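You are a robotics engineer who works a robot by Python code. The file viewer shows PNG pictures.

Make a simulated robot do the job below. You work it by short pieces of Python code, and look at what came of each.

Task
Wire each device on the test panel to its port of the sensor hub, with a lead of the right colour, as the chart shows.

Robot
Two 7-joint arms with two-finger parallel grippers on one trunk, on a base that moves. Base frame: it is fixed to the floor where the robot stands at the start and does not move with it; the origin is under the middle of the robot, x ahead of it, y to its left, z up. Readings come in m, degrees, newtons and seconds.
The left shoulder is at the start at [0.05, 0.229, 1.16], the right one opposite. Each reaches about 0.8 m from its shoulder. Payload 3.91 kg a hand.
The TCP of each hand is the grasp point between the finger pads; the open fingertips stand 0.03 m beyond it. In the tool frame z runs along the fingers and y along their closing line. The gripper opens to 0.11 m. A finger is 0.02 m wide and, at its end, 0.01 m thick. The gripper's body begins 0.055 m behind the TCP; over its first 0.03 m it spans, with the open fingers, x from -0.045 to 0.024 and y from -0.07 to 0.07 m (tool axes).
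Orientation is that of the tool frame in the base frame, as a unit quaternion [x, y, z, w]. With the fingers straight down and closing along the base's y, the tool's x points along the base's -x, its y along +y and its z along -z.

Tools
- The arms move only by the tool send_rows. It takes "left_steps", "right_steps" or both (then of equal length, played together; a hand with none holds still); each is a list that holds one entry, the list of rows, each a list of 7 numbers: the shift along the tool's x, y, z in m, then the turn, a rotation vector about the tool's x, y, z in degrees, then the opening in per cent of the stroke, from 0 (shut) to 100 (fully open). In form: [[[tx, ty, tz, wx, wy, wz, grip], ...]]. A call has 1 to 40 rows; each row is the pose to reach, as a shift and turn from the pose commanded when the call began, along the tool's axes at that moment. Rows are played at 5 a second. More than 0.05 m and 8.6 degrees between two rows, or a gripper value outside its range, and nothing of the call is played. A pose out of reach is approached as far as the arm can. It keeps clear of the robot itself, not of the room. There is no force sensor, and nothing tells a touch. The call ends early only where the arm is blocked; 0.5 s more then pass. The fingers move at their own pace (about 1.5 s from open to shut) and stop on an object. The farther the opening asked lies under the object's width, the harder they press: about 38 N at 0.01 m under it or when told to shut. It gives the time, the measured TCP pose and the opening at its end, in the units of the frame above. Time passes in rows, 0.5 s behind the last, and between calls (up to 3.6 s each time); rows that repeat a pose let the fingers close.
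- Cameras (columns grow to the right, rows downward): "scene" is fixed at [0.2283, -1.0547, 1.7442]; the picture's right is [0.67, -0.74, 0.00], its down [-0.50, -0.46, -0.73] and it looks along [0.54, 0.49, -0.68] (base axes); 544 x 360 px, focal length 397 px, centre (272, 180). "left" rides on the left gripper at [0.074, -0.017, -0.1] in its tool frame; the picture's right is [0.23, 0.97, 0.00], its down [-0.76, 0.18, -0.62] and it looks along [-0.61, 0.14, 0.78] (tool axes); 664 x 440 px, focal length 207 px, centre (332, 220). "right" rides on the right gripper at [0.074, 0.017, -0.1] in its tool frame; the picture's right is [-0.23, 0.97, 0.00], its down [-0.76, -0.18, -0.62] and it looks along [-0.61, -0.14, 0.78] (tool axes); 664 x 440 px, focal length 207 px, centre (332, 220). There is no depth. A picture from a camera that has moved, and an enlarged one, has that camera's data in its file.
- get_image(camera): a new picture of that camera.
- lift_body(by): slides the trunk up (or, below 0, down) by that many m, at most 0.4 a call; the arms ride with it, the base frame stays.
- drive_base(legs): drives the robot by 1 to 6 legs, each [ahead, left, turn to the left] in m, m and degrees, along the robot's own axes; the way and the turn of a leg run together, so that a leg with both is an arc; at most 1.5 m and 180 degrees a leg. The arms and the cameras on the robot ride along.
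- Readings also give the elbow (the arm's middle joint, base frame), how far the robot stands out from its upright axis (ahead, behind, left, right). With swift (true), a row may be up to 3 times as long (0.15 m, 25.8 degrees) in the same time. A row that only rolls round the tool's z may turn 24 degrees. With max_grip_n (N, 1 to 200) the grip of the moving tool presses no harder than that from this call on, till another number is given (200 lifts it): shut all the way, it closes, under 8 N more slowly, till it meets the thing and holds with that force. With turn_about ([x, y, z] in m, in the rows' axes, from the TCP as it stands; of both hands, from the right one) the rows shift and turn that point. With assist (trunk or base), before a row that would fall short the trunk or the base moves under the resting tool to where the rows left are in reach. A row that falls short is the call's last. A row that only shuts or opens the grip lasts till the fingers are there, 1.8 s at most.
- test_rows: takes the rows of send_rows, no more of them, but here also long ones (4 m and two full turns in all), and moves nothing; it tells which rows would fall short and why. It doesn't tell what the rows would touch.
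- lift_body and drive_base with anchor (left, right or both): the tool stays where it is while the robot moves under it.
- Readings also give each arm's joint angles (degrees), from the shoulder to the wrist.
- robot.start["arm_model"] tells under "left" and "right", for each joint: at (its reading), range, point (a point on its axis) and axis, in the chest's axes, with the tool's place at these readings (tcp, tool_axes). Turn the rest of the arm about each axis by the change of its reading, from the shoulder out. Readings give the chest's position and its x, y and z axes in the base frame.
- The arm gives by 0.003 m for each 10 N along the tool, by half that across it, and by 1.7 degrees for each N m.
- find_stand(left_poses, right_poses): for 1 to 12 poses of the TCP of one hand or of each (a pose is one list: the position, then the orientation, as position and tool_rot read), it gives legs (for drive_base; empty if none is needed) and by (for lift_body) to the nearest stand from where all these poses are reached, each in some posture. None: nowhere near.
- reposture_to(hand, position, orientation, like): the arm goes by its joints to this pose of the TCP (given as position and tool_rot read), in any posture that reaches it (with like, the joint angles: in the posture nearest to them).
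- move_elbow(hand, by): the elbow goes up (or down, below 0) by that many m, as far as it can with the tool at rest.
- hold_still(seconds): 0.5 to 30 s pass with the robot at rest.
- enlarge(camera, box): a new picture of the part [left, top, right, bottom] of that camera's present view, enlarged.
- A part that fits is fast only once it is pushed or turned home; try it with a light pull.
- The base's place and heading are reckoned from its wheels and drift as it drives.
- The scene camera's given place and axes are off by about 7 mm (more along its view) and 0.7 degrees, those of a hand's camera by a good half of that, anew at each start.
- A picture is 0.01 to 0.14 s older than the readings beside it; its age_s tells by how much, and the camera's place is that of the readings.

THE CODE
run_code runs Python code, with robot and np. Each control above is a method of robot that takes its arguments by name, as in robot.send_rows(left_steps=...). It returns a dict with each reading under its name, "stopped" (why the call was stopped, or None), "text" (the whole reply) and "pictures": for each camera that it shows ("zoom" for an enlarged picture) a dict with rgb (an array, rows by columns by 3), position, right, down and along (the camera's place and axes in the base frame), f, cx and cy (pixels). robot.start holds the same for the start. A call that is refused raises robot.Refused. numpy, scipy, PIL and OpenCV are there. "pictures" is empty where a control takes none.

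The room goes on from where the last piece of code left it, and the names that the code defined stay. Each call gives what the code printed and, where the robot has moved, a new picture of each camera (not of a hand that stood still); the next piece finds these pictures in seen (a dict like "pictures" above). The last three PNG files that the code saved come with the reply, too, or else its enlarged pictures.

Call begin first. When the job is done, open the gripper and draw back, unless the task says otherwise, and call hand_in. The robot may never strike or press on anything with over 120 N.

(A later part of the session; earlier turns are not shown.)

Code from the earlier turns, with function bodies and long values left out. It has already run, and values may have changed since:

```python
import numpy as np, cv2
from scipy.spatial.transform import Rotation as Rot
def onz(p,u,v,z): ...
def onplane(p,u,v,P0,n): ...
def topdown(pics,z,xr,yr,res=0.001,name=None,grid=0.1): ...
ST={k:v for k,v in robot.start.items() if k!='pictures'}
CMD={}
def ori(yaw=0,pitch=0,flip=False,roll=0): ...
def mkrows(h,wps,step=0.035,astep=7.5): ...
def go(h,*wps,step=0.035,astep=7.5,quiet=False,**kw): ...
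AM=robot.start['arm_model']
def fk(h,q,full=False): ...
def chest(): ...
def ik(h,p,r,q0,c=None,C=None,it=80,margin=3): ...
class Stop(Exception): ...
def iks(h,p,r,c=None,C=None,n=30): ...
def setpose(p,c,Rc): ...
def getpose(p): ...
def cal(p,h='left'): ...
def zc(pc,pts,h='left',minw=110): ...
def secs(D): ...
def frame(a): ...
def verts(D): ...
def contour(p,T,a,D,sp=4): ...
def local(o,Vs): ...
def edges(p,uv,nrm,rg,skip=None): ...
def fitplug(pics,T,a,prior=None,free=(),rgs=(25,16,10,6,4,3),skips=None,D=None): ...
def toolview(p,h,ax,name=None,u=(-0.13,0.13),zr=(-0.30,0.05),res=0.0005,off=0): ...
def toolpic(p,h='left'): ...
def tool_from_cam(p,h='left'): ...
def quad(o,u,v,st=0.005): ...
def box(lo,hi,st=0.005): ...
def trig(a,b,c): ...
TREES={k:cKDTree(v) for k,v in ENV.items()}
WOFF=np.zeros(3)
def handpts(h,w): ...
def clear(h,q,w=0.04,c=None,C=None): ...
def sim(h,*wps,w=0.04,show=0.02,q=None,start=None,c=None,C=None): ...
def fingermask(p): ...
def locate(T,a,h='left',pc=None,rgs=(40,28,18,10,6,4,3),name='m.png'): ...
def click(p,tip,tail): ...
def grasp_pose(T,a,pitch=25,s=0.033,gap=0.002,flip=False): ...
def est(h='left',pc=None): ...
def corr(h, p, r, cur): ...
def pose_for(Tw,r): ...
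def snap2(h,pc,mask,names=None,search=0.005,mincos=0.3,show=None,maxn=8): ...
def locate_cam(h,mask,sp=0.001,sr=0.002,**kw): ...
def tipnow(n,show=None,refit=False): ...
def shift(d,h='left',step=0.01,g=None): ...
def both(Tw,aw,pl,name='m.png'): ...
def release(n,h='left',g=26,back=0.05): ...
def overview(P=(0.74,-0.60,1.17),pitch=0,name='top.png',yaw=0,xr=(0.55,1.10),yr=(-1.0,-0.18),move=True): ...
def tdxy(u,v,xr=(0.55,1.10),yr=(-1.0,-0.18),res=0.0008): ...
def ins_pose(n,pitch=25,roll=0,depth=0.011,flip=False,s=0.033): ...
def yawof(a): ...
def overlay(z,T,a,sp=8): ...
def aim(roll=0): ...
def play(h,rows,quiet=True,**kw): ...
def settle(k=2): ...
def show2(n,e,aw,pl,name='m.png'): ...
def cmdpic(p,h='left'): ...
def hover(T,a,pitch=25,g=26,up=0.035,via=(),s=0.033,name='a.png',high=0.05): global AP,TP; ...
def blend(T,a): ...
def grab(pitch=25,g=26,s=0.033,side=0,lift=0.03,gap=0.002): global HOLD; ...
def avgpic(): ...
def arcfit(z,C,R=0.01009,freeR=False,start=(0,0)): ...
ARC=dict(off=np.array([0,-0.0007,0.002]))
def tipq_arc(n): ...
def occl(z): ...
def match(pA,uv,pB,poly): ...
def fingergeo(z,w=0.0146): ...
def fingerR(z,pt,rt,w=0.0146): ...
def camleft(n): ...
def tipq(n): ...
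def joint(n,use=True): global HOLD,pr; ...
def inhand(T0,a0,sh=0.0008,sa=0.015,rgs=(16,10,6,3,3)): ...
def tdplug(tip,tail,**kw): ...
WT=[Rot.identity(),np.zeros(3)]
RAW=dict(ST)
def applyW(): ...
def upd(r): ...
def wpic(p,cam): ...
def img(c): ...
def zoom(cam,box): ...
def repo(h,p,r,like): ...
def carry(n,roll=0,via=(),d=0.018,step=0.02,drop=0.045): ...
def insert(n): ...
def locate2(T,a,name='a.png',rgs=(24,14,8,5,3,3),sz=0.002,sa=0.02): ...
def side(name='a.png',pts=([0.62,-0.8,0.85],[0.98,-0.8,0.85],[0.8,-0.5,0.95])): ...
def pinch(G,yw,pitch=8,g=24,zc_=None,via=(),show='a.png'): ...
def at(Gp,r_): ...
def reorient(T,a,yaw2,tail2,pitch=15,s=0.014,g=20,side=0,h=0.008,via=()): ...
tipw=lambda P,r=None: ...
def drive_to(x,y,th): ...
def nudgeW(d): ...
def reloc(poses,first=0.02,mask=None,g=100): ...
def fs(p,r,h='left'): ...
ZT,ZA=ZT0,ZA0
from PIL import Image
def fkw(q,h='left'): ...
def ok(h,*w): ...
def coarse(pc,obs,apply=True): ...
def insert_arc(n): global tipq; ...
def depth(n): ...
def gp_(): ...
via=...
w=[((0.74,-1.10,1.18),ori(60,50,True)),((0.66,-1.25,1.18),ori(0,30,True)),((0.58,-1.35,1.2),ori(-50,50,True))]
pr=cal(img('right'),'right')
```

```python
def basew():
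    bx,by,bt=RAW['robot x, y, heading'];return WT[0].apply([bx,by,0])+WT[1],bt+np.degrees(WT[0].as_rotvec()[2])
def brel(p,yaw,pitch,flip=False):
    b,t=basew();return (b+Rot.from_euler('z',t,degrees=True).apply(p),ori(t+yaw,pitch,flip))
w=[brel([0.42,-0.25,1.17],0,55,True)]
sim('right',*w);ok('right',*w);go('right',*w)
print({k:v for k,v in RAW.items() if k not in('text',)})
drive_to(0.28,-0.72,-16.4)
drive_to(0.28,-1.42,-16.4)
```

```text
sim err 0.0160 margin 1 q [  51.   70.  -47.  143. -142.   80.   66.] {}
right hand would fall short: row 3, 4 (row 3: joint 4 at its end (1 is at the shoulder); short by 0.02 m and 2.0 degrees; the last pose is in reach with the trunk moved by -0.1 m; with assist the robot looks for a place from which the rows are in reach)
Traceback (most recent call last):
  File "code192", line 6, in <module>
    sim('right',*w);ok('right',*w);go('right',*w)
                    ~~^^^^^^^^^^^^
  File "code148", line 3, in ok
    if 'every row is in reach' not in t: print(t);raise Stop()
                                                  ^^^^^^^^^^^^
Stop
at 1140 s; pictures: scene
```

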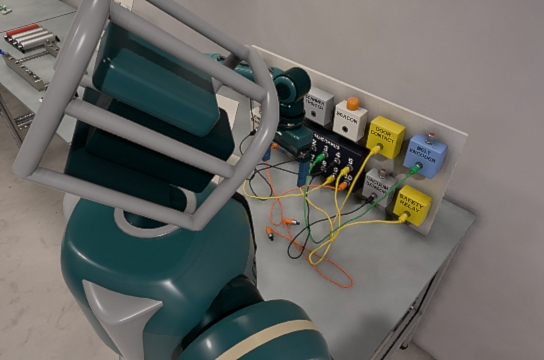

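```python
from scipy.spatial import cKDTree
print(AM['right']['range']);print(TREES['panel'].data.min(0),TREES['panel'].data.max(0),WOFF)
TREES['brace']=cKDTree(np.concatenate([trig(np.array([1.095,y,ZT]),np.array([1.215,y,ZT]),np.array([1.095,y,1.12])) for y in(-0.845,-0.835)]))
def chestat(bx,by,th,z=1.28): return np.array([bx,by,z]),Rot.from_euler('z',th,degrees=True).as_matrix()
def manifold(h,p,r,c,C,n=24,w=0.03):
    out=[]
    for mg,q,el in iks(h,p,r,c,C,n):
        cl=clear(h,q,w,c,C);cl.pop('fing-table',None);arm={k:v for k,v in cl.items() if k.split('-')[0] in('fore','elbow','upper','wrist')};k=min(arm,key=arm.get)
        out.append((arm[k],k,mg,q,el))
    out.sort(key=lambda x:-x[0]);return out
G=np.array([1.185,-0.68,ZA])
for bx,by,th,z in ((0.76,-1.25,90,1.28),(0.82,-1.22,90,1.28),(0.85,-1.22,75,1.28),(0.88,-1.22,90,1.28),(0.82,-1.22,90,1.2)):
    c,C=chestat(bx,by,th,z)
    for pit in (25,45):
        r=ori(90,pit,True);p=G-r.apply([0,0,0.024])
        o=manifold('right',p,r,c,C,n=16)
        print((bx,by,th,z),pit,[(round(a*1000),k,round(mg),el.round(2).tolist()) for a,k,mg,q,el in o[:2]],o[0][3].round(0) if o else None)
```

```text
[[-66.0, 170.0], [-23.0, 147.0], [-147.0, 147.0], [2.0, 144.0], [-164.0, 164.0], [-115.0, 115.0], [-172.0, 172.0]]
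[ 1.0362 -0.878   0.85  ] [ 1.097 -0.182  1.235] [0. 0. 0.]
(0.76, -1.25, 90, 1.28) 25 [(-21, 'elbow-wall', 3, [1.21, -1.06, 1.12]), (-21, 'elbow-wall', 3, [1.21, -1.06, 1.12])] [  36.   49.  -44.   69.   55.  -55. -169.]
(0.76, -1.25, 90, 1.28) 45 [(-15, 'wrist-brace', 3, [1.2, -1.13, 1.07]), (-19, 'fore-brace', 10, [1.07, -1.11, 0.99])] [  15.   45.  -22.   78.   40.  -36. -169.]
(0.82, -1.22, 90, 1.28) 25 [(-14, 'fore-brace', 3, [1.12, -1.06, 1.0]), (-28, 'fore-brace', 13, [1.08, -1.05, 1.0])] [ 18.  13.  10.  84.  14. -79. 169.]
(0.82, -1.22, 90, 1.28) 45 [(-18, 'fore-brace', 3, [1.08, -1.11, 0.98]), (-22, 'fore-brace', 19, [1.04, -1.09, 0.98])] [   7.    5.   19.   91. -161.   57.  -23.]
(0.85, -1.22, 75, 1.28) 25 [(-10, 'fore-brace', 3, [1.13, -1.06, 1.02]), (-11, 'fore-brace', 4, [1.12, -1.06, 1.02])] [ 30.   0.  -5.  69.   7. -75. 169.]
(0.85, -1.22, 75, 1.28) 45 [(-15, 'wrist-brace', 3, [1.19, -1.13, 1.0]), (-15, 'wrist-brace', 3, [1.14, -1.13, 0.99])] [  20.   15.  -20.   80. -161.   49.    2.]
(0.88, -1.22, 90, 1.28) 25 [(-38, 'fore-brace', 8, [1.04, -1.03, 1.01]), (-39, 'elbow-wall', 3, [1.23, -1.07, 1.01])] [ 24. -15.  32.  88. -12. -79. 149.]
(0.88, -1.22, 90, 1.28) 45 [(-15, 'wrist-brace', 3, [1.14, -1.13, 0.97]), (-18, 'fore-brace', 15, [1.09, -1.11, 0.98])] [  4.   4.  10.  95.  11. -56. 169.]
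(0.82, -1.22, 90, 1.2) 25 [(-34, 'fore-brace', 10, [1.09, -1.03, 0.93]), (-35, 'elbow-wall', 3, [1.23, -0.94, 1.3])] [ 24.   7.  18.  93.   7. -94. 162.]
(0.82, -1.22, 90, 1.2) 45 [(-15, 'fore-brace', 7, [1.15, -1.12, 0.91]), (-18, 'fore-brace', 4, [1.12, -1.11, 0.9])] [   7.   19.    9.  103. -157.   67.   -5.]
at 1140 s; pictures: none, as the robot has not moved
```

```python
w=[((0.70,-1.25,1.16),ori(-20,50,True)),brel([0.50,-0.28,1.14],10,55,True)]
sim('right',*w);ok('right',*w);go('right',*w)
print({k:v for k,v in RAW.items() if k not in('text',)})
drive_to(0.27,-0.72,-16.4)
drive_to(0.27,-1.42,-16.4)
```

```text
sim err 0.0001 margin 17 q [  51.   74.  -55.  127. -140.   54.   52.] {}
right at [ 0.7658 -1.1171  1.1403] err mm [-0.5003 -1.6221  0.3   ] ang 0.25 w 0.0 q [52.8, 74.5, -56.5, 127.2, -139.8, 53.5, 52.6] t 1142.2
{'stopped': None, 't': 1142.2, 'left_position': [0.7721, -0.5674, 1.159], 'left_tool_rot': [0.013, 0.999, 0.001, -0.044], 'left_width': 0.1097, 'left_joint angles': [97.5, 57.4, -85.3, 122.0, 104.4, -98.4, 77.3], 'left_elbow': [0.7089, -0.2813, 1.3084], 'right_position': [0.8014, -1.0829, 1.1403], 'right_tool_rot': [0.886, -0.023, 0.463, 0.012], 'right_width': 0.0, 'right_joint angles': [52.8, 74.5, -56.5, 127.2, -139.8, 53.5, 52.6], 'right_elbow': [0.393, -1.2418, 1.233], 'trunk travel left (down, up)': [-0.506, -0.003], 'robot x, y, heading': [0.3762, -0.6974, -12.8], 'stands out': [0.529, 0.295, 0.54, 0.591], 'chest position': [0.3778, -0.698, 1.2818], 'chest axes': [[0.9755, -0.22, 0.0002], [0.22, 0.9755, 0.0001], [-0.0003, -0.0001, 1.0]], 'arm_model': {'left': {'at': [120.14, 7.77, -85.27, 106.09, -58.92, 89.72, -80.45], 'range': [[-66.0, 170.0], [-23.0, 147.0], [-147.0, 147.0], [2.0, 144.0], [-164.0, 164.0], [-115.0, 115.0], [-172.0, 172.0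]], 'point': [[0.05, 0.1646, 0.0], [0.05, 0.229, 0.0], [0.1297, 0.2416, 0.0463], [0.3171, 0.2512, 0.157], [0.3181, 0.1536, 0.1669], [0.2844, -0.0476, 0.166], [0.2845, -0.0476, 0.111]], 'axis': [[0.0, -1.0, 0.0], [-0.5021, 0.0, 0.8648], [-0.8569, -0.1353, -0.4975], [0.51, -0.0817, -0.8563], [0.1652, 0.9862, 0.0043], [0.9863, -0.1652, 0.0004], [-0.0003, 0.0007, 1.0]], 'slides': [False, False, False, False, False, False, False], 'tcp': [0.2845, -0.0477, -0.024], 'tool_axes': [[-1.0, -0.0007, -0.0003], [-0.0007, 1.0, -0.0007], [0.0003, -0.0007, -1.0]]}, 'right': {'at': [44.54, 92.96, -15.31, 125.13, -70.34, 112.24, -142.49], 'range': [[-66.0, 170.0], [-23.0, 147.0], [-147.0, 147.0], [2.0, 144.0], [-164.0, 164.0], [-115.0, 115.0], [-172.0, 172.0]], 'point': [[0.05, -0.1646, 0.0], [0.05, -0.229, 0.0], [0.0466, -0.3219, 0.0034], [0.0562, -0.5389, 0.0212], [0.1362, -0.5013, 0.0637], [0.286, -0.3863, 0.1409], [0.286, -0.3863, 0.0859]], 'axis': [[0.0, -1.0, 0.0], [-0.7127, 0.0, -0.7015], [-0.0362, -0.9987, 0.0368], [-0.4875, 0.0498, 0.8717], [0.7343, 0.5635, 0.3785], [-0.6089, 0.7933, 0.0001], [-0.0001, 0.0001, -1.0]], 'slides': [False, False, False, False, False, False, False], 'tcp': [0.2859, -0.3863, -0.0491], 'tool_axes': [[-1.0, 0.0, 0.0001], [0.0, 1.0, 0.0001], [-0.0001, 0.0001, -1.0]]}}, "left joints allow a turn about the tool's z of": [250.0, -90.0], 'left hand out of reach, approached as far as the arm can': "row 10 (row 10: the arm would meet the robot's body; short by 0.004 m and 0.0 degrees)", 'stopped in leg 1': "the robot was blocked (the scanner: something stands in the base's way); the commanded pose is now the measured one", "right joints allow a turn about the tool's z of": [190.0, -230.0], 'right hand out of reach, approached as far as the arm can': 'row 2 (row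 2: joint 6 at its end (1 is at the shoulder); short by 0.018 m and 2.0 degrees)'}
base [0.2786, -0.7188, -12.8] None
world [ 0.2666 -0.7213  0.    ]
base [0.331, -1.4129, -11.5] None
world [ 0.2758 -1.4173  0.    ]
at 1150 s; pictures: scene, right, left
```

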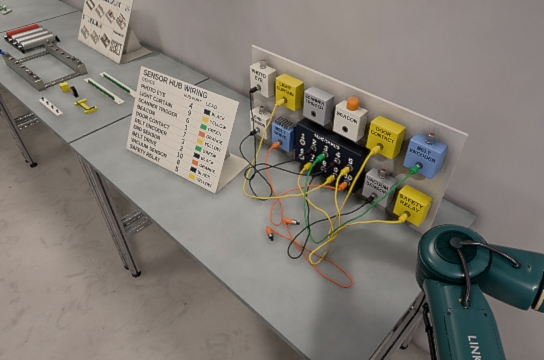

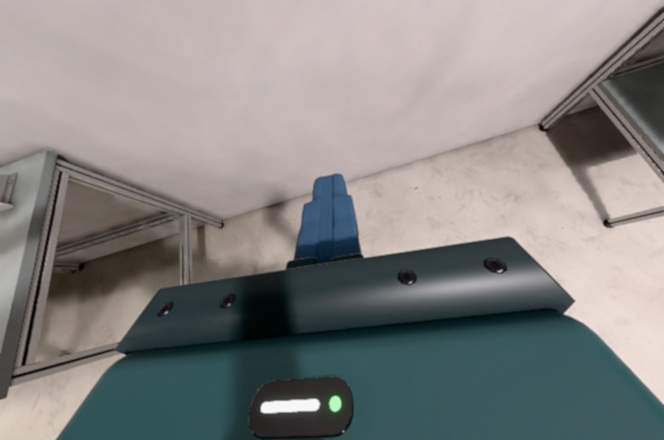

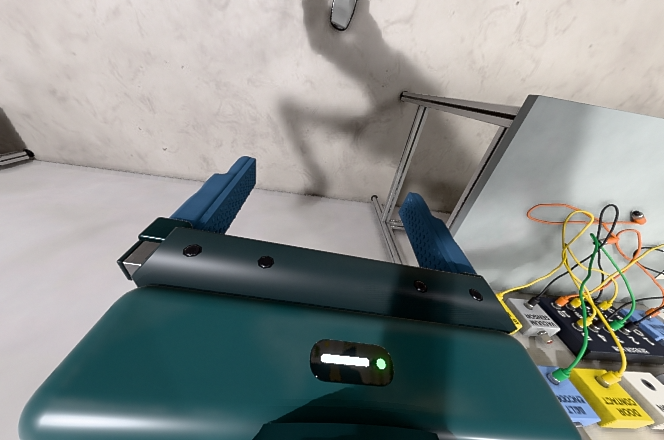

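```python
drive_to(0.50,-1.45,90)
print(RAW['stands out'],ST['right_position'],ST['right_elbow'],ST['right_joint angles'])
w=[((0.95,-1.05,1.15),ori(85,60,True)),((1.10,-1.06,1.16),ori(80,62,True))]
q,e,ws=sim('right',*w,show=0.15);ok('right',*w);go('right',*w)
```

```text
base [0.5594, -1.4337, 96.3] None
world [ 0.5024 -1.4522  0.    ]
[0.529, 0.295, 0.54, 0.591] [ 0.7618 -0.9429  1.1385] [ 1.021 -1.294  1.232] [52.8, 74.5, -56.4, 127.2, -139.7, 53.6, 52.6]
sim err 0.0001 margin 6 q [  47.  122.  -75.  110. -156.    1.   80.] {'body-wall': 118, 'fing-wall': 132, 'cam-wall': 135, 'wrist-wall': 145, 'fing-panel': 146, 'fore-wall': 149}
right at [ 1.0998 -1.0593  1.1615] err mm [-0.2  0.7  1.5] ang 0.11 w 0.0 q [47.1, 121.9, -74.5, 110.4, -135.8, 0.7, 59.9] t 1159.0
at 1159 s; pictures: scene, right, left
```

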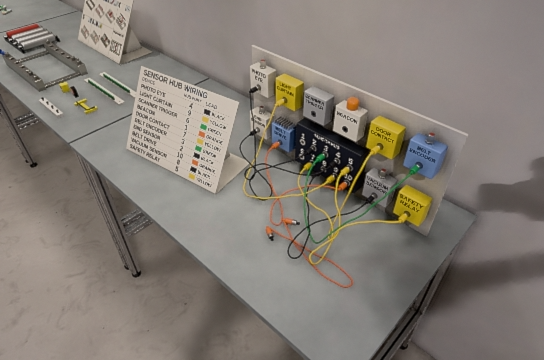

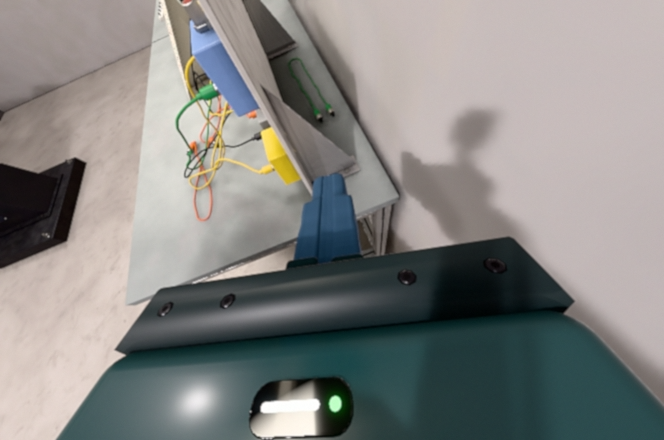

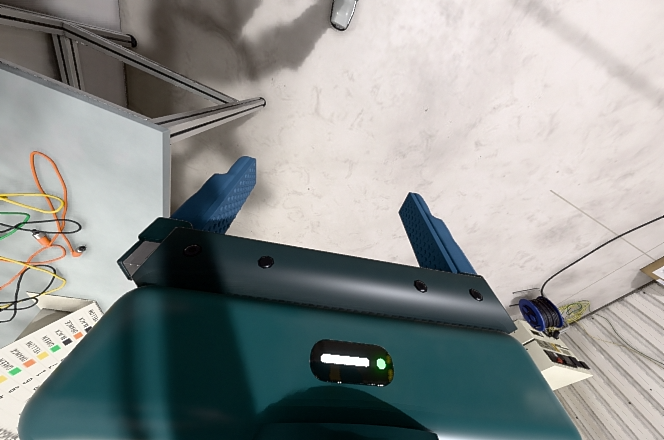

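```python
def rmap(name='top.png',xr=(0.55,1.32),yr=(-1.0,-0.2),boxes=([110,0,440,220],[220,20,440,166],[250,80,415,190])):
    b=cal(img('right'),'right');ps=[b]+[setpose(zoom('right',bx),*getpose(b)) for bx in boxes]
    topdown(ps,ZT+0.002,xr,yr,0.0008,name);return b,ps
pA,psA=rmap()
Image.fromarray(psA[3]['rgb']).save('a.png');Image.fromarray(psA[2]['rgb']).save('b.png')
```

```text
at 1159 s; pictures: top.png, a.png, b.png
```

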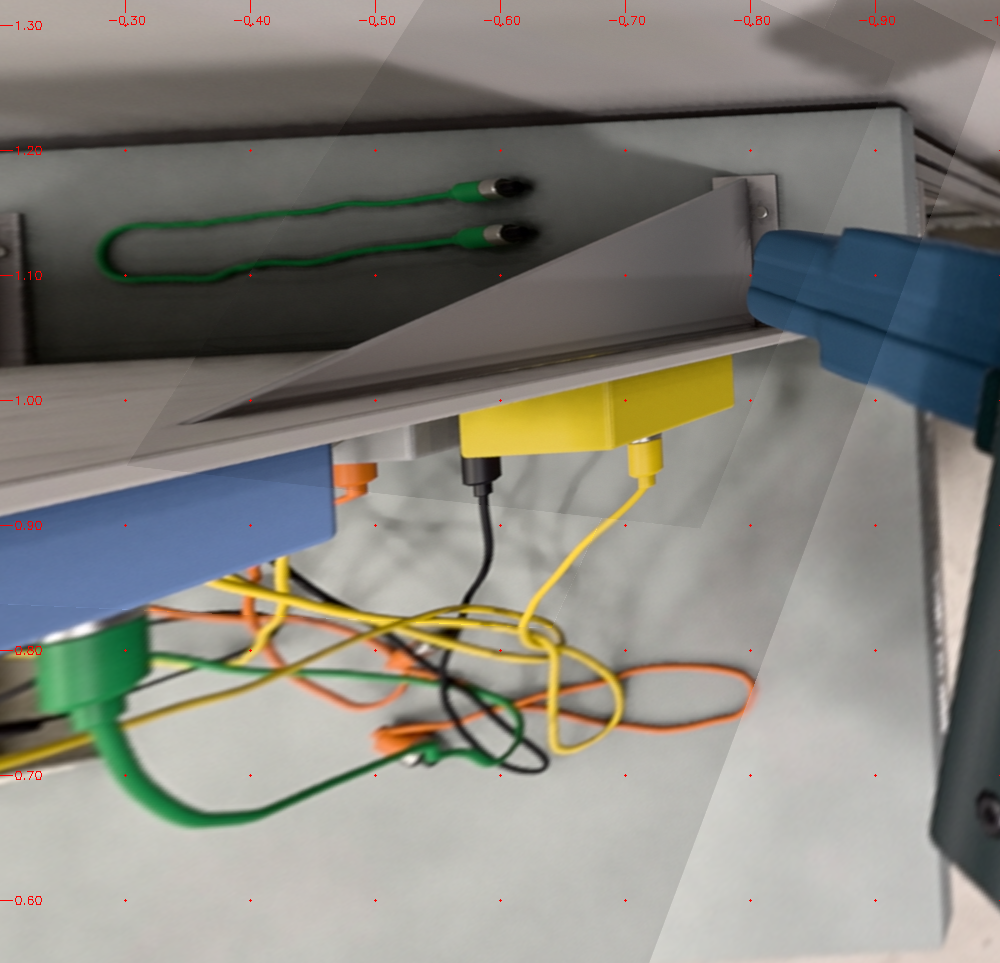

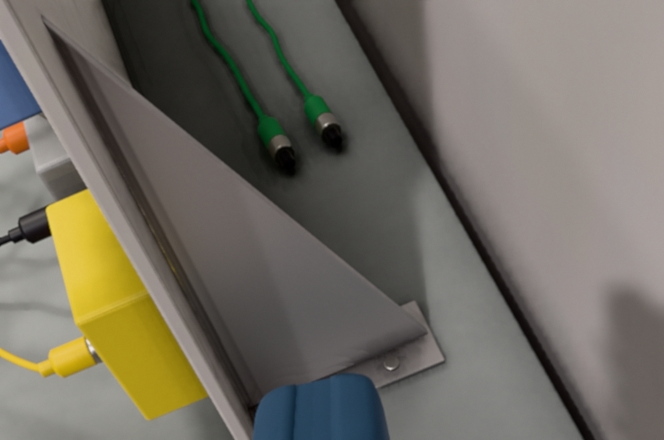

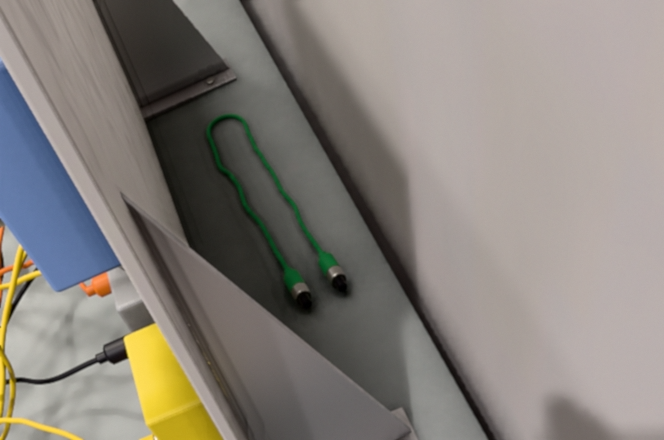

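```python
def fixW(A,B,yaw):
    dR=Rot.from_euler('z',yaw,degrees=True);dt=np.r_[np.mean(B,0),0]-dR.apply(np.r_[np.mean(A,0),0])
    WT[0]=dR*WT[0];WT[1]=dR.apply(WT[1])+dt;applyW()
    for h in CMD: CMD[h]=(dR.apply(CMD[h][0])+dt,dR*CMD[h][1])
    print('res',[(dR.apply(np.r_[a,0])+dt)[:2].round(4)-b for a,b in zip(A,B)])
mxy=lambda u,v:np.array([1.32-v*0.0008,-0.2-u*0.0008])
fixW([mxy(755,692),mxy(903,108)],[np.array([0.7976,-0.816]),np.array([1.258,-0.95])],-3.05)
print(basew())
pA,psA=rmap(name=None)
z3,z2=psA[3],psA[2]
toe=onz(z3,428,332,ZT+0.003);print('toe',toe,'plate',onz(z3,444,362,ZT+0.003),onz(z3,414,302,ZT+0.003),'heel',onz(z3,252,406,ZT+0.003))
print('top',onplane(z3,45,18,toe,np.array([0,1.,0])))
print('panel back foot',onz(z2,146,120,ZT),onz(z2,187,245,ZT),'table back',onz(z2,240,0,ZT),onz(z2,490,440,ZT),onz(z3,580,440,ZT))
for tip,tail in (((289,168),(263,115)),((337,146),(307,94))):
    T,a=click(z3,tip,tail);print(T,yawof(a))
print('loop',onz(z2,228,117,ZT+0.002))
```

```text
res [array([0.0001, 0.0045]), array([-0.0001, -0.0045])]
(array([ 0.4996, -1.4447,  0.    ]), np.float64(89.69153718970487))
toe [ 1.2089 -0.826   0.8505] plate [ 1.2093 -0.8508  0.8505] [ 1.2095 -0.8008  0.8505] heel [ 1.0924 -0.8272  0.8505]
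top [ 1.0897 -0.826   1.0965]
panel back foot [ 1.0916 -0.2424  0.8475] [ 1.0875 -0.4924  0.8475] table back [ 1.2632 -0.0698  0.8475] [ 1.2608 -0.8605  0.8475] [ 1.2576 -0.9312  0.8475]
len 0.0601
[ 1.1733 -0.6559  0.8555] -88.98860377402497
len 0.0608
[ 1.2096 -0.6544  0.8555] -87.80313457257317
loop [ 1.1829 -0.3113  0.8495]
at 1159 s; pictures: 2106_zoom.png, 2107_zoom.png, 2108_zoom.png
```

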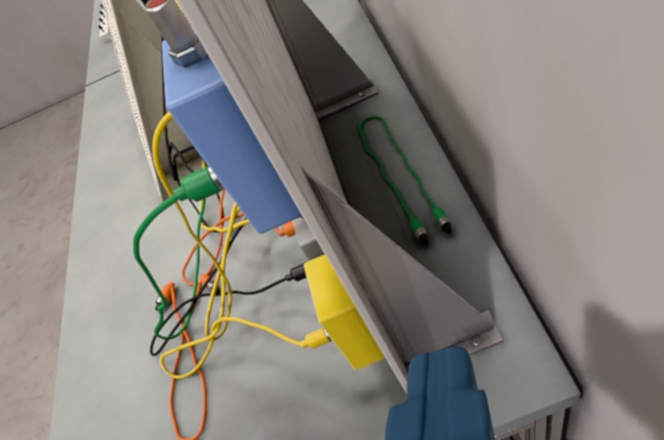

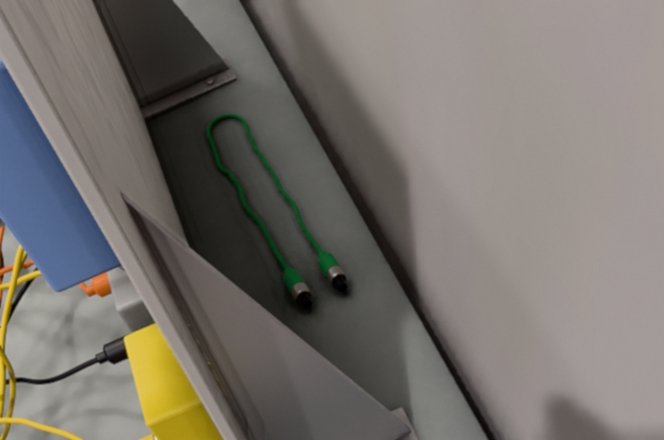

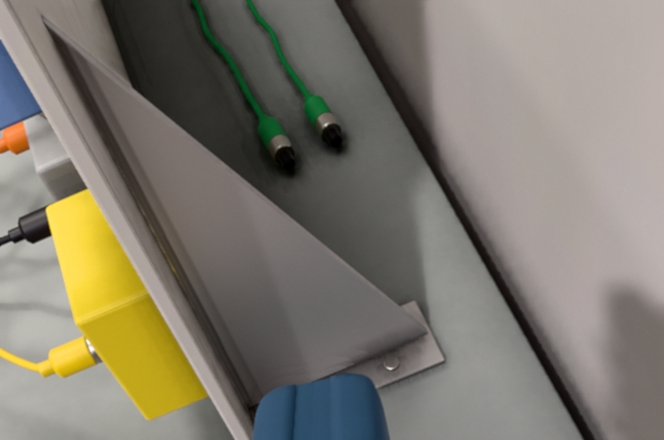

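```python
from scipy.optimize import minimize
TREES['brace']=cKDTree(np.concatenate([trig(np.array([1.09,y,ZT]),np.array([1.21,y,ZT]),np.array([1.09,y,1.10])) for y in(-0.829,-0.823)]))
GEO=dict(back=1.092,wall=1.268,by=-0.826)
def gapd(X):
    # distances of points to panel, brace, wall, table
    lo=np.array([1.03,-0.878,0.8]);hi=np.array([GEO['back'],-0.18,1.237]);dp=np.linalg.norm(np.maximum(0,np.maximum(lo-X,X-hi)),axis=1)
    n=np.array([0.9,0.435]);dh=(X[:,0]-GEO['back'])*n[0]+(X[:,2]-1.10)*n[1];dh=np.where(X[:,0]<GEO['back']-0.05,1,dh);db=np.hypot(np.maximum(dh,0),np.maximum(np.abs(X[:,1]-GEO['by'])-0.004,0))
    dt=np.hypot(np.maximum(X[:,2]-ZT,0),np.maximum(-0.95-X[:,1],0))
    return dict(panel=dp,brace=db,wall=GEO['wall']-X[:,0],table=dt)
HP={k:v for k,v in handpts('right',0.026).items()}
HP['body']=np.concatenate([box([-.026,-.058,-.113],[.026,.058,-.057],0.026),box([-.046,-.02,-.102],[-.026,.02,-.06],0.02)]);HP['cam']=HP['cam'][::7];HP['fing']=HP['fing'][::9]
def gclear(q,c,C):
    P,T,pts,axs=fk('right',q,True);P=c+C@P;T=C@T;pts=c+pts@C.T
    seg=lambda a,b:a+np.linspace(0,1,16)[:,None]*(b-a)
    parts={k:(P+v@T.T,0) for k,v in HP.items()}
    parts.update(flange=(seg(P-0.125*T[:,2],P-0.16*T[:,2]),0.04),wrist=(pts[5][None],0.055),fore=(seg(pts[5],pts[3]),0.048),elbow=(pts[3][None],0.068),upper=(seg(pts[3],pts[1]),0.06),shoulder=(pts[1][None],0.085))
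    out={}
    for k,(X,r) in parts.items():
        for e,d in gapd(X).items():
            if k=='fing' and e=='table': continue
            out[k+'-'+e]=d.min()-r
    return out,pts[3]
def selfmotion(p,r,q,c,C,n=26,dq=5):
    rg=np.array(AM['right']['range']);res=[]
    q,e=ik('right',p,r,q,c,C,margin=6)
    if e>1e-3: return res
    res.append(q)
    for sg in(1,-1):
        qq=q.copy();prev=None
        for i in range(n):
            P,T,pts,axs=fk('right',qq,True);J=np.vstack([np.cross(axs,P-pts).T,0.2*axs.T]);v=np.linalg.svd(J)[2][-1]
            v=v*sg if prev is None else v*np.sign(v@prev);prev=v
            q2,e=ik('right',p,r,qq+dq*2*v,c,C,it=8,margin=6)
            if e>1e-3 or np.abs(q2-qq).max()<1: break
            qq=q2;res.append(qq)
    return res
def bestq(p,r,q0,c,C):
    out=[]
    for q in selfmotion(p,r,q0,c,C):
        cl,el=gclear(q,c,C);arm={k:v for k,v in cl.items() if k.split('-')[0] in('fore','elbow','upper','shoulder')};k=min(arm,key=arm.get);out.append((arm[k],k,q,el,cl))
    return max(out,key=lambda x:x[0]) if out else None
G=np.array([1.174,-0.625,ZA]);import time;t0=time.time();R_=[]
for bx,by,th in [(bx,by,th) for bx in(0.74,0.82,0.9) for by in(-1.25,) for th in(90,105,120,135)]:
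    c,C=chestat(bx,by,th,1.28)
    for pit in (10,25):
        r=ori(90,pit,True);p=G-r.apply([0,0,0.024])
        o=bestq(p,r,[45,50,-40,50,-120,60,0],c,C)
        if o: print((bx,by,th),pit,round(o[0]*1000),o[1],o[2].round(0),o[3].round(2))
print(time.time()-t0)
```

```text
(0.74, -1.25, 90) 25 27 fore-panel [  76.   42. -119.   48.  -72.   31.    3.] [ 1.16 -0.97  1.21]
(0.74, -1.25, 105) 10 25 fore-panel [ 52.  60. -70.  49. -95.  58.   2.] [ 1.16 -0.94  1.18]
(0.74, -1.25, 105) 25 26 elbow-wall [  88.   64. -141.   65.  -68.   19.   10.] [ 1.17 -0.93  1.26]
(0.74, -1.25, 120) 10 28 elbow-panel [ -8.  73.  -9.  61. -98.  57.   3.] [ 1.17 -0.94  1.18]
(0.74, -1.25, 120) 25 25 elbow-wall [ 112.   90. -162.   74.  -79.   18.   12.] [ 1.17 -0.93  1.26]
(0.74, -1.25, 135) 10 -18 fore-panel [  60.   99. -124.   63.  -38.   31.  -19.] [ 1.11 -0.86  1.29]
(0.74, -1.25, 135) 25 -12 fore-panel [  46.  101. -120.   74. -158.   -9.  106.] [ 1.11 -0.86  1.3 ]
(0.82, -1.25, 90) 10 26 fore-brace [  56.   26.  -49.   37. -127.   69.    3.] [ 1.17 -0.96  1.13]
(0.82, -1.25, 90) 25 11 fore-brace [  38.   28.  -25.   59. -145.   64.    5.] [ 1.19 -1.02  1.07]
(0.82, -1.25, 105) 10 13 fore-brace [  29.   38.   -6.   61. -145.   82.    2.] [ 1.17 -0.96  1.07]
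(0.82, -1.25, 105) 25 8 fore-brace [  14.   37.    2.   76. -147.   69.    5.] [ 1.19 -1.02  1.05]
(0.82, -1.25, 120) 10 11 fore-brace [   1.   44.   22.   73. -140.   83.    3.] [ 1.18 -0.96  1.06]
(0.82, -1.25, 120) 25 6 fore-brace [ -11.   39.   29.   85. -143.   69.    4.] [ 1.18 -1.02  1.05]
(0.82, -1.25, 135) 10 13 upper-panel [-17. 102. -56.  78. -33.  19.  -9.] [ 1.15 -0.82  1.32]
(0.82, -1.25, 135) 25 20 upper-panel [  28.  102.  -97.   88. -148.    4.   98.] [ 1.18 -0.85  1.32]
(0.9, -1.25, 90) 10 11 elbow-wall [  48.   12.  -20.   44. -158.   79.    4.] [ 1.19 -0.96  1.09]
(0.9, -1.25, 90) 25 -18 elbow-wall [  35.   18.  -21.   64. -158.   69.   11.] [ 1.22 -1.01  1.05]
(0.9, -1.25, 105) 10 1 elbow-wall [  29.   26.   -1.   67. -158.   88.    6.] [ 1.2  -0.96  1.04]
(0.9, -1.25, 105) 25 -22 elbow-wall [  17.   28.   -0.   81. -158.   74.   11.] [ 1.22 -1.01  1.02]
(0.9, -1.25, 120) 10 9 fore-brace [   8.   31.   24.   81. -156.   92.    5.] [ 1.19 -0.96  1.02]
(0.9, -1.25, 120) 25 4 fore-brace [  -2.   26.   28.   92. -158.   77.    5.] [ 1.19 -1.01  1.01]
(0.9, -1.25, 135) 10 23 upper-panel [-45. 111. -31.  87. -36.  11.   8.] [ 1.17 -0.79  1.34]
(0.9, -1.25, 135) 25 -30 elbow-wall [ -10.  102.  -57.   97. -158.   15.  116.] [ 1.23 -0.82  1.32]
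1.5085937976837158
at 1159 s; pictures: none, as the robot has not moved
```

```python
def gsim(start,q,wps,c,C,verbose=True):
    keep=CMD['right'];rg=np.array(AM['right']['range']);cur=start;worst=9
    for wp in wps:
        CMD['right']=cur;rows=mkrows('right',[wp],0.03,8);ws={};em=0
        for p,r,g in rows:
            q,e=ik('right',p,r,q,c,C,margin=1);em=max(em,e);cl,el=gclear(q,c,C)
            for k,v in cl.items(): ws[k]=min(ws.get(k,9),v)
        cur=(np.array(wp[0],float),wp[1]);worst=min(worst,min(ws.values()))
        if verbose: print(np.round(wp[0],3),'e%.4f'%em,q.round(0),'el',el.round(3),{k:round(v*1000) for k,v in sorted(ws.items(),key=lambda x:x[1])[:4]})
    CMD['right']=keep;return q,worst
c,C=chestat(0.735,-1.25,102,1.28)
rG=ori(90,14,True);pG=G-rG.apply([0,0,0.027])
o=bestq(pG,rG,[52,60,-70,49,-95,58,2],c,C);print(o[0],o[1],o[2].round(0),o[3].round(3))
up=[(pG+[0,0.025,0.06],rG),((1.178,-0.58,1.03),rG),((1.178,-0.565,1.14),ori(90,20,True)),((1.178,-0.555,1.24),ori(90,28,True)),((1.178,-0.555,1.34),ori(90,38,True)),((1.178,-0.575,1.46),ori(90,52,True)),((1.178,-0.63,1.60),ori(90,68,True))]
gsim((pG,rG),o[2],up,c,C)
```

```text
0.028722910764530193 fore-panel [ 57.  59. -78.  51. -93.  53.   3.] [ 1.167 -0.953  1.187]
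[ 1.174 -0.607  0.942] e0.0000 [ 64.  59. -77.  50. -95.  61.   2.] el [ 1.164 -0.942  1.207] {'body-panel': 24, 'fore-panel': 26, 'wrist-panel': 27, 'elbow-panel': 29}
[ 1.178 -0.58   1.03 ] e0.0001 [ 76.  57. -76.  45. -97.  72.  -1.] el [ 1.155 -0.925  1.239] {'elbow-panel': 11, 'fore-panel': 18, 'upper-panel': 19, 'body-panel': 25}
[ 1.178 -0.565  1.14 ] e0.0000 [  87.   59.  -74.   48. -100.   79.    1.] el [ 1.162 -0.927  1.276] {'elbow-panel': 16, 'fore-panel': 23, 'upper-panel': 24, 'body-panel': 28}
[ 1.178 -0.555  1.24 ] e0.0000 [  97.   58.  -72.   48. -104.   82.    0.] el [ 1.16  -0.928  1.309] {'body-panel': 28, 'elbow-panel': 31, 'body-wall': 32, 'wrist-wall': 35}
[ 1.178 -0.555  1.34 ] e0.0000 [ 107.   57.  -70.   48. -107.   83.   -0.] el [ 1.158 -0.932  1.339] {'body-wall': 32, 'wrist-wall': 35, 'elbow-wall': 39, 'fore-wall': 42}
[ 1.178 -0.575  1.46 ] e0.0000 [ 117.   57.  -67.   50. -111.   82.   -0.] el [ 1.159 -0.944  1.372] {'body-wall': 32, 'wrist-wall': 35, 'elbow-wall': 38, 'fore-wall': 42}
[ 1.178 -0.63   1.6  ] e0.0000 [ 131.   54.  -64.   49. -115.   82.   -1.] el [ 1.154 -0.964  1.416] {'body-wall': 32, 'wrist-wall': 35, 'elbow-wall': 39, 'fore-wall': 42}
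at 1159 s; pictures: none, as the robot has not moved
```

```python
GEO['wall']=1.263
c,C=chest();q0=np.array(ST['right_joint angles']);qa=np.array([107,57,-70,48,-107,83,0.])
qm=np.array([85,95,-75,95,-120,50,30.])
for a_,b_ in((q0,qm),(qm,qa)):
    for t in np.linspace(0,1,6)[1:]:
        q=a_+(b_-a_)*t;cl,el=gclear(q,c,C);P,r=fkw(q,'right');print(P.round(2),el.round(2),{k:round(v*1000) for k,v in sorted(cl.items(),key=lambda x:x[1])[:2]})
```

```text
[ 1.13 -1.06  1.17] [ 1.02 -1.5   1.36] {'body-wall': 87, 'fing-wall': 97}
[ 1.15 -1.04  1.18] [ 1.03 -1.48  1.33] {'body-wall': 80, 'fing-wall': 84}
[ 1.15 -1.01  1.2 ] [ 1.03 -1.46  1.31] {'body-wall': 78, 'fing-wall': 79}
[ 1.15 -0.99  1.21] [ 1.04 -1.44  1.29] {'fing-wall': 81, 'body-wall': 82}
[ 1.14 -0.97  1.24] [ 1.04 -1.41  1.29] {'fing-panel': 69, 'fing-wall': 92}
[ 1.15 -0.94  1.26] [ 1.04 -1.37  1.29] {'fing-panel': 56, 'body-wall': 82}
[ 1.15 -0.92  1.28] [ 1.03 -1.33  1.29] {'fing-panel': 45, 'body-wall': 81}
[ 1.13 -0.9   1.3 ] [ 1.02 -1.29  1.3 ] {'fing-panel': 40, 'body-wall': 88}
[ 1.11 -0.88  1.32] [ 1.   -1.26  1.32] {'fing-panel': 52, 'fing-brace': 88}
[ 1.08 -0.86  1.34] [ 0.98 -1.23  1.34] {'fing-brace': 66, 'fing-panel': 78}
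at 1159 s; pictures: none, as the robot has not moved
```

```python
qm=np.array([97,95,-75,95,-120,50,30.]);qa=np.array([114,57,-69,49,-109,82,0.])
wor=9
for a_,b_ in((q0,qm),(qm,qa)):
    for t in np.linspace(0,1,8)[1:]: wor=min(wor,min(gclear(a_+(b_-a_)*t,c,C)[0].values()))
print(wor);assert wor>0.05
for q in (qm,qa):
    P,r=fkw(q,'right');repo('right',P,r,q)
drive_to(0.62,-1.33,102)
print(basew(),ST['right_position'],ST['right_elbow'],RAW['stands out'])
```

```text
0.07798661725959155
None [ 1.1365 -0.9724  1.3293] [37.2, 103.6, -27.2, 95.2, -115.2, 39.1, 38.3] 1160.9
None [ 1.0844 -0.8711  1.4199] [112.9, 56.6, -66.8, 48.6, -110.3, 82.5, -0.1] 1163.8
base [0.6684, -1.3032, 109.1] None
world [ 0.6229 -1.3276  0.    ]
(array([ 0.6229, -1.3276,  0.    ]), np.float64(102.49153718970487)) [ 1.0643 -0.641   1.4205] [ 1.043 -1.016  1.364] [0.61, 0.295, 0.54, 0.627]
at 1167 s; pictures: scene, right, left
```

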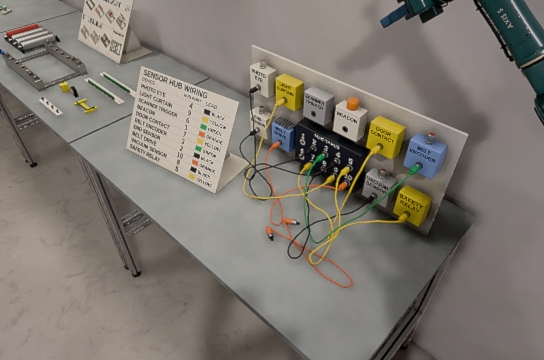

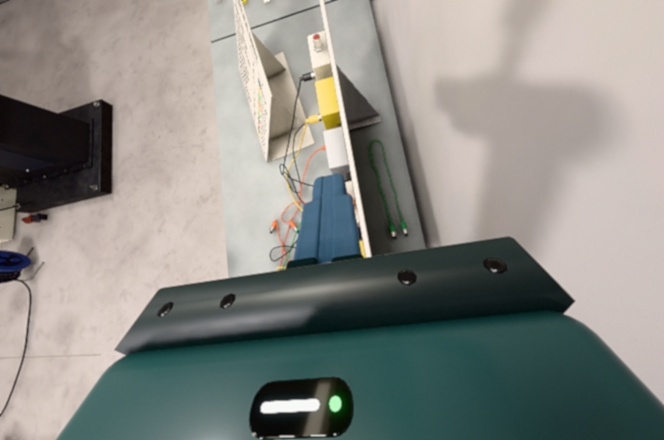

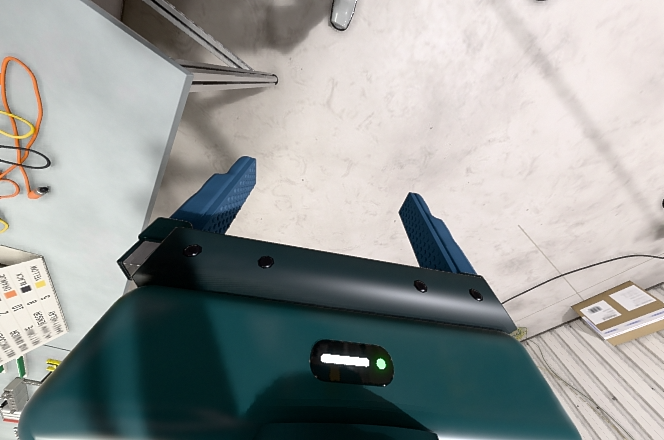

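```python
pB,psB=rmap(xr=(0.95,1.35),yr=(-0.8,0.0),boxes=([280,60,480,193],[330,160,470,253]))
Image.fromarray(psB[2]['rgb']).save('a.png');Image.fromarray(psB[1]['rgb']).save('b.png')
```

```text
at 1167 s; pictures: top.png, a.png, b.png
```

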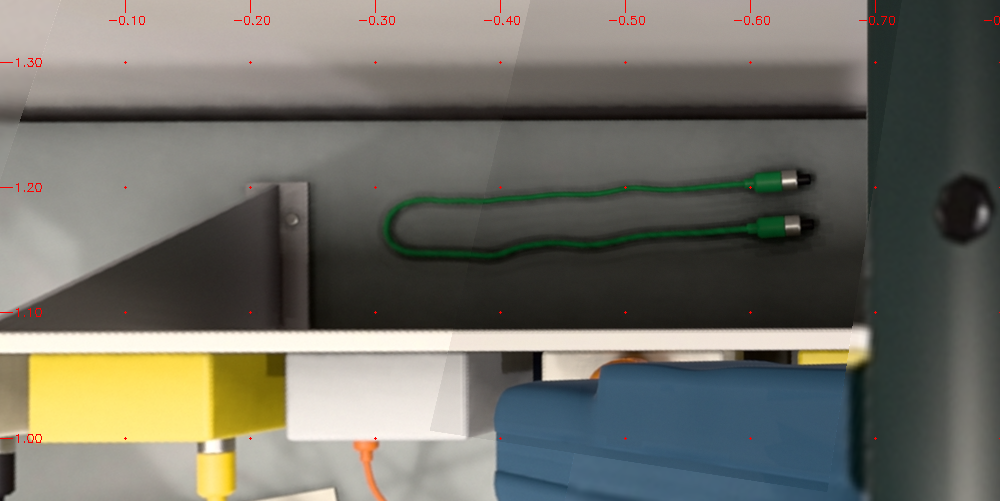

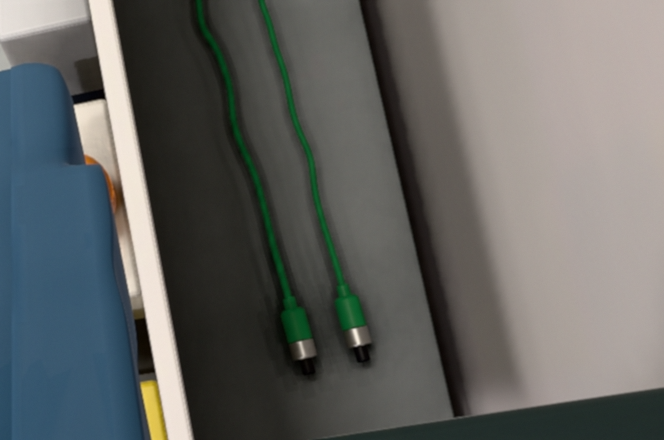

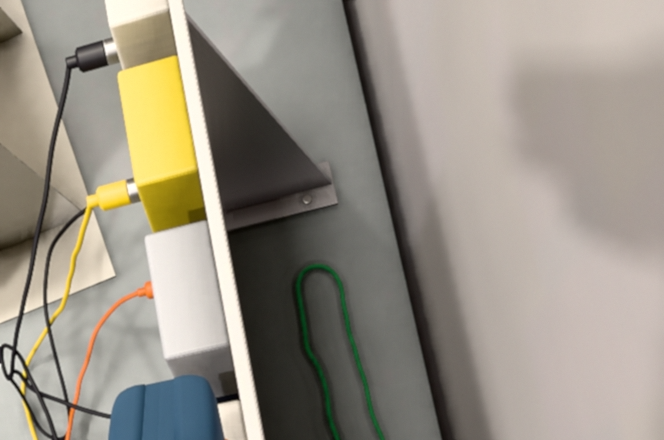

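```python
nudgeW([0.005,0,0])
go('right',(CMD['right'][0]+[-0.05,0.02,0],None),quiet=True)
drive_to(0.73,-1.252,102.3)
print(basew(),ST['right_position'],ST['right_elbow'],ST['right_joint angles'])
pB,psB=rmap(xr=(0.95,1.35),yr=(-0.8,0.0),boxes=([270,80,470,213],[320,170,460,263]))
Image.fromarray(psB[2]['rgb']).save('a.png')
```

```text
base [0.762, -1.22, 109.2] None
world [ 0.7305 -1.2558  0.    ]
(array([ 0.7305, -1.2558,  0.    ]), np.float64(102.59153718970488)) [ 1.1207 -0.5453  1.419 ] [ 1.133 -0.924  1.366] [111.6, 52.1, -67.5, 49.8, -111.8, 81.5, 5.8]
at 1170 s; pictures: scene, right, left, top.png, a.png
```

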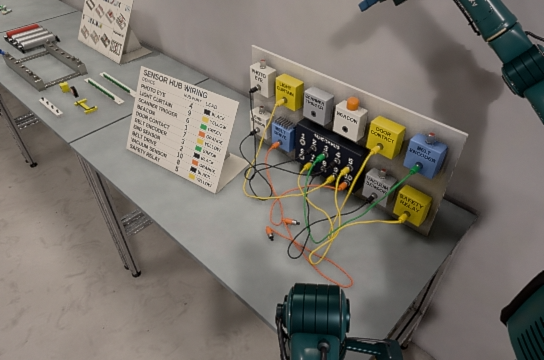

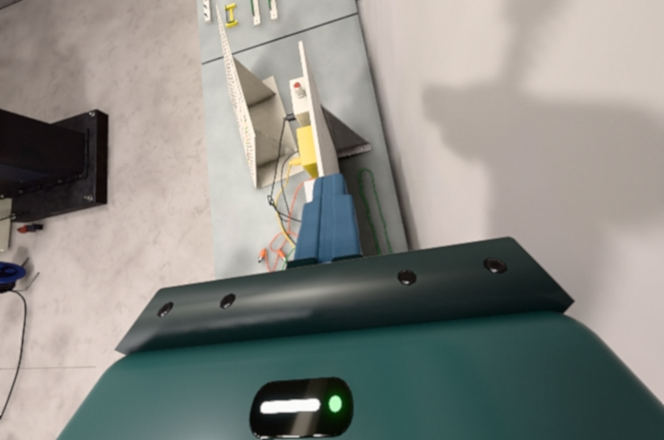

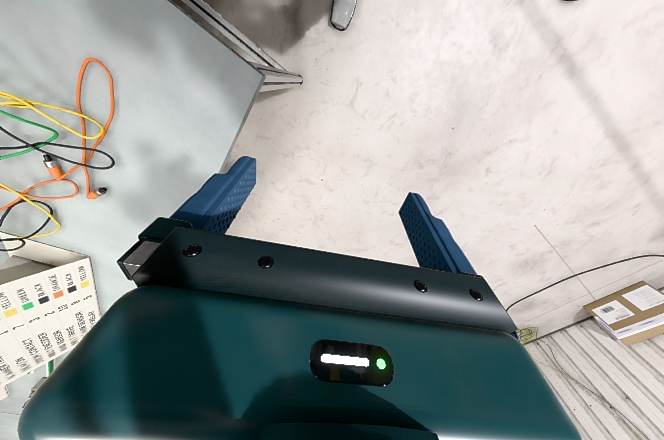

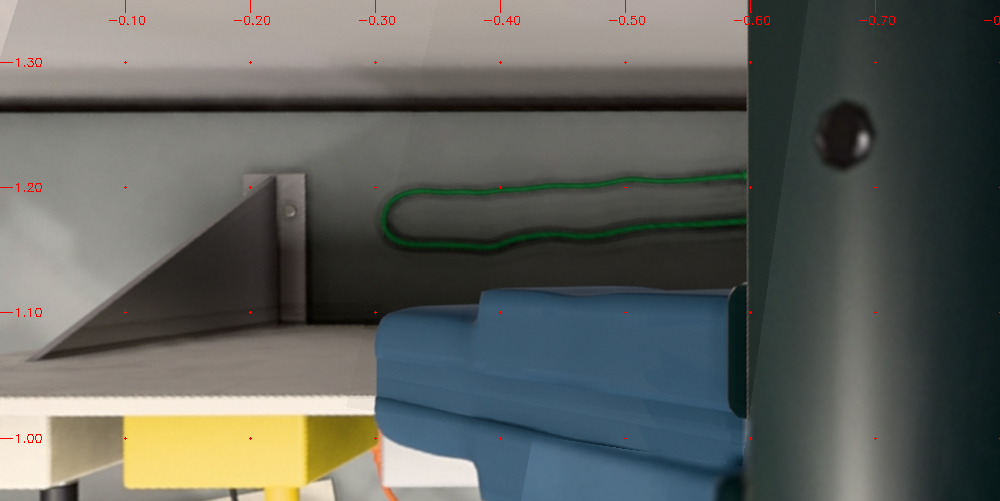

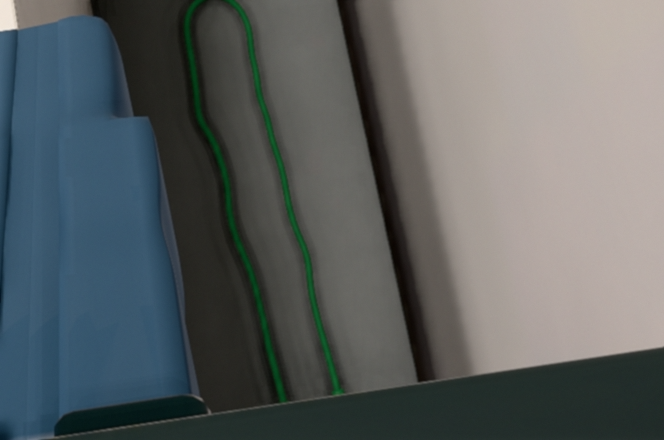

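```python
def gnow():
    c,C=chest();cl,el=gclear(np.array(ST['right_joint angles']),c,C)
    print(ST['right_position'],'el',ST['right_elbow'],np.round(ST['right_joint angles']),{k:round(v*1000) for k,v in sorted(cl.items(),key=lambda x:x[1])[:3]});return min(cl.values())
def gwalk(wps,lim=0.012,step=0.012,seg=0.05,g=None):
    for wp in wps:
        p0,r0=CMD['right'];p1=np.array(wp[0],float);r1=wp[1];n=max(1,int(np.ceil(np.linalg.norm(p1-p0)/seg)));dv=(r0.inv()*r1).as_rotvec()
        for i in range(1,n+1):
            w=(p0+(p1-p0)*i/n,r0*Rot.from_rotvec(dv*i/n));c,C=chest()
            q,wor=gsim(CMD['right'],np.array(ST['right_joint angles']),[w],c,C,False)
            if wor<lim: print('too tight ahead',wor);raise Stop()
            go('right',w+(g,),step=step,astep=3,quiet=True)
            if gnow()<lim: print('too tight');raise Stop()
c,C=chest()
down=[((1.176,-0.565,1.38),ori(90,42,True)),((1.177,-0.565,1.24),ori(90,28,True)),((1.177,-0.58,1.14),ori(90,20,True)),((1.177,-0.60,1.03),rG),((1.175,-0.618,0.95),rG)]
q,wor=gsim(CMD['right'],np.array(ST['right_joint angles']),down+[(pG,rG)],c,C);print(wor)
ok('right',*down,(pG,rG))
assert wor>0.018
gwalk(down[:2],g=24)
```

```text
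[ 1.176 -0.565  1.38 ] e0.0000 [ 109.   58.  -68.   49. -109.   84.   -1.] el [ 1.154 -0.94   1.352] {'body-wall': 29, 'wrist-wall': 32, 'fore-wall': 39, 'elbow-wall': 41}
[ 1.177 -0.565  1.24 ] e0.0000 [  96.   60.  -71.   51. -104.   82.    1.] el [ 1.161 -0.938  1.308] {'body-wall': 28, 'wrist-wall': 31, 'elbow-wall': 33, 'fore-wall': 38}
[ 1.177 -0.58   1.14 ] e0.0000 [  85.   62.  -73.   53. -100.   79.    2.] el [ 1.167 -0.943  1.277] {'body-panel': 27, 'body-wall': 28, 'elbow-wall': 28, 'wrist-wall': 31}
[ 1.177 -0.6    1.03 ] e0.0000 [ 73.  61. -75.  51. -97.  71.   2.] el [ 1.165 -0.945  1.243] {'elbow-wall': 26, 'body-panel': 27, 'fore-panel': 28, 'body-wall': 28}
[ 1.175 -0.618  0.95 ] e0.0000 [ 64.  61. -77.  52. -94.  61.   2.] el [ 1.166 -0.953  1.215] {'body-panel': 25, 'elbow-wall': 28, 'wrist-panel': 28, 'fore-panel': 28}
[ 1.174 -0.632  0.882] e0.0001 [ 56.  57. -77.  46. -92.  52.  -0.] el [ 1.154 -0.952  1.187] {'fore-panel': 19, 'body-panel': 24, 'wrist-panel': 27, 'elbow-panel': 29}
0.019129558395137733
[ 1.1484 -0.556   1.4021] el [ 1.141 -0.932  1.361] [ 111.   55.  -67.   50. -111.   83.    3.] {'elbow-wall': 53, 'body-wall': 57, 'wrist-wall': 60}
[ 1.1753 -0.5637  1.3838] el [ 1.153 -0.937  1.353] [ 110.   57.  -68.   48. -110.   84.   -1.] {'body-wall': 30, 'wrist-wall': 33, 'fore-wall': 40}
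[ 1.1766 -0.565   1.3335] el [ 1.16  -0.943  1.334] [ 104.   60.  -68.   52. -108.   84.    1.] {'body-wall': 29, 'wrist-wall': 33, 'elbow-wall': 34}
[ 1.1757 -0.5643  1.2859] el [ 1.163 -0.939  1.318] [ 100.   60.  -69.   52. -106.   83.    1.] {'body-wall': 29, 'wrist-wall': 32, 'elbow-wall': 33}
[ 1.1772 -0.5648  1.2396] el [ 1.16  -0.939  1.305] [  95.   60.  -70.   50. -104.   83.    0.] {'body-wall': 27, 'wrist-wall': 30, 'elbow-wall': 34}
at 1176 s; pictures: scene, right
```

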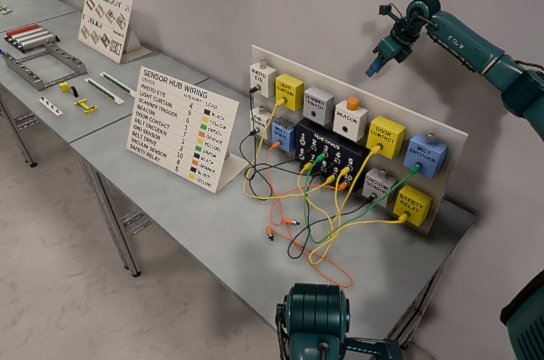

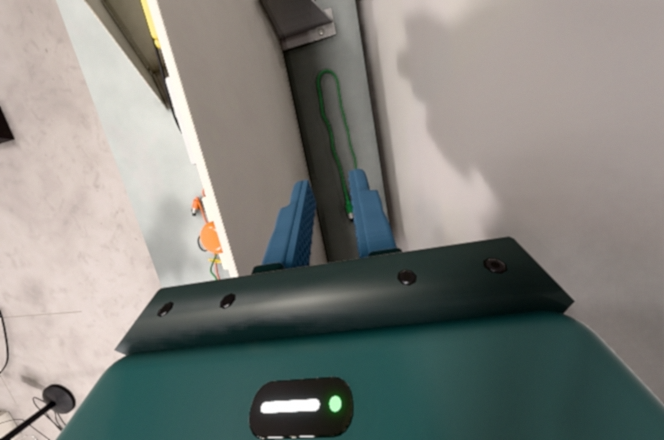

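```python
gwalk(down[2:],g=22)
play('right',[(CMD['right'][0],CMD['right'][1],22)]*2)
pr=cal(img('right'),'right');z=zc(pr,[[1.16,-0.66,ZA],[1.225,-0.59,ZA]],'right');Image.fromarray(z['rgb']).save('a.png')
```

```text
[ 1.1763 -0.5694  1.2069] el [ 1.163 -0.939  1.295] [  91.   62.  -70.   52. -103.   82.    1.] {'body-wall': 27, 'body-panel': 30, 'wrist-wall': 30}
[ 1.177  -0.5769  1.1735] el [ 1.169 -0.943  1.287] [  88.   62.  -71.   53. -102.   80.    2.] {'body-wall': 27, 'body-panel': 27, 'elbow-wall': 28}
[ 1.1786 -0.5794  1.1387] el [ 1.166 -0.942  1.278] [  84.   62.  -71.   53. -101.   79.    2.] {'body-panel': 27, 'body-wall': 28, 'elbow-wall': 28}
[ 1.1768 -0.5863  1.1038] el [ 1.169 -0.947  1.261] [  80.   63.  -72.   54. -100.   77.    3.] {'body-panel': 26, 'elbow-wall': 26, 'body-wall': 29}
[ 1.1767 -0.5937  1.067 ] el [ 1.167 -0.951  1.251] [ 76.  63. -72.  54. -99.  74.   3.] {'elbow-wall': 25, 'body-panel': 26, 'body-wall': 29}
[ 1.1774 -0.6016  1.0301] el [ 1.168 -0.948  1.238] [ 72.  62. -73.  52. -98.  72.   2.] {'body-wall': 27, 'body-panel': 28, 'elbow-wall': 29}
[ 1.1767 -0.6104  0.9895] el [ 1.168 -0.952  1.227] [ 67.  62. -73.  53. -97.  66.   2.] {'body-panel': 25, 'elbow-wall': 27, 'wrist-panel': 29}
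[ 1.174  -0.6172  0.9503] el [ 1.17  -0.955  1.213] [ 62.  61. -74.  52. -96.  61.   2.] {'body-panel': 24, 'wrist-panel': 27, 'fore-panel': 29}
at 1186 s; pictures: scene, right, a.png
```

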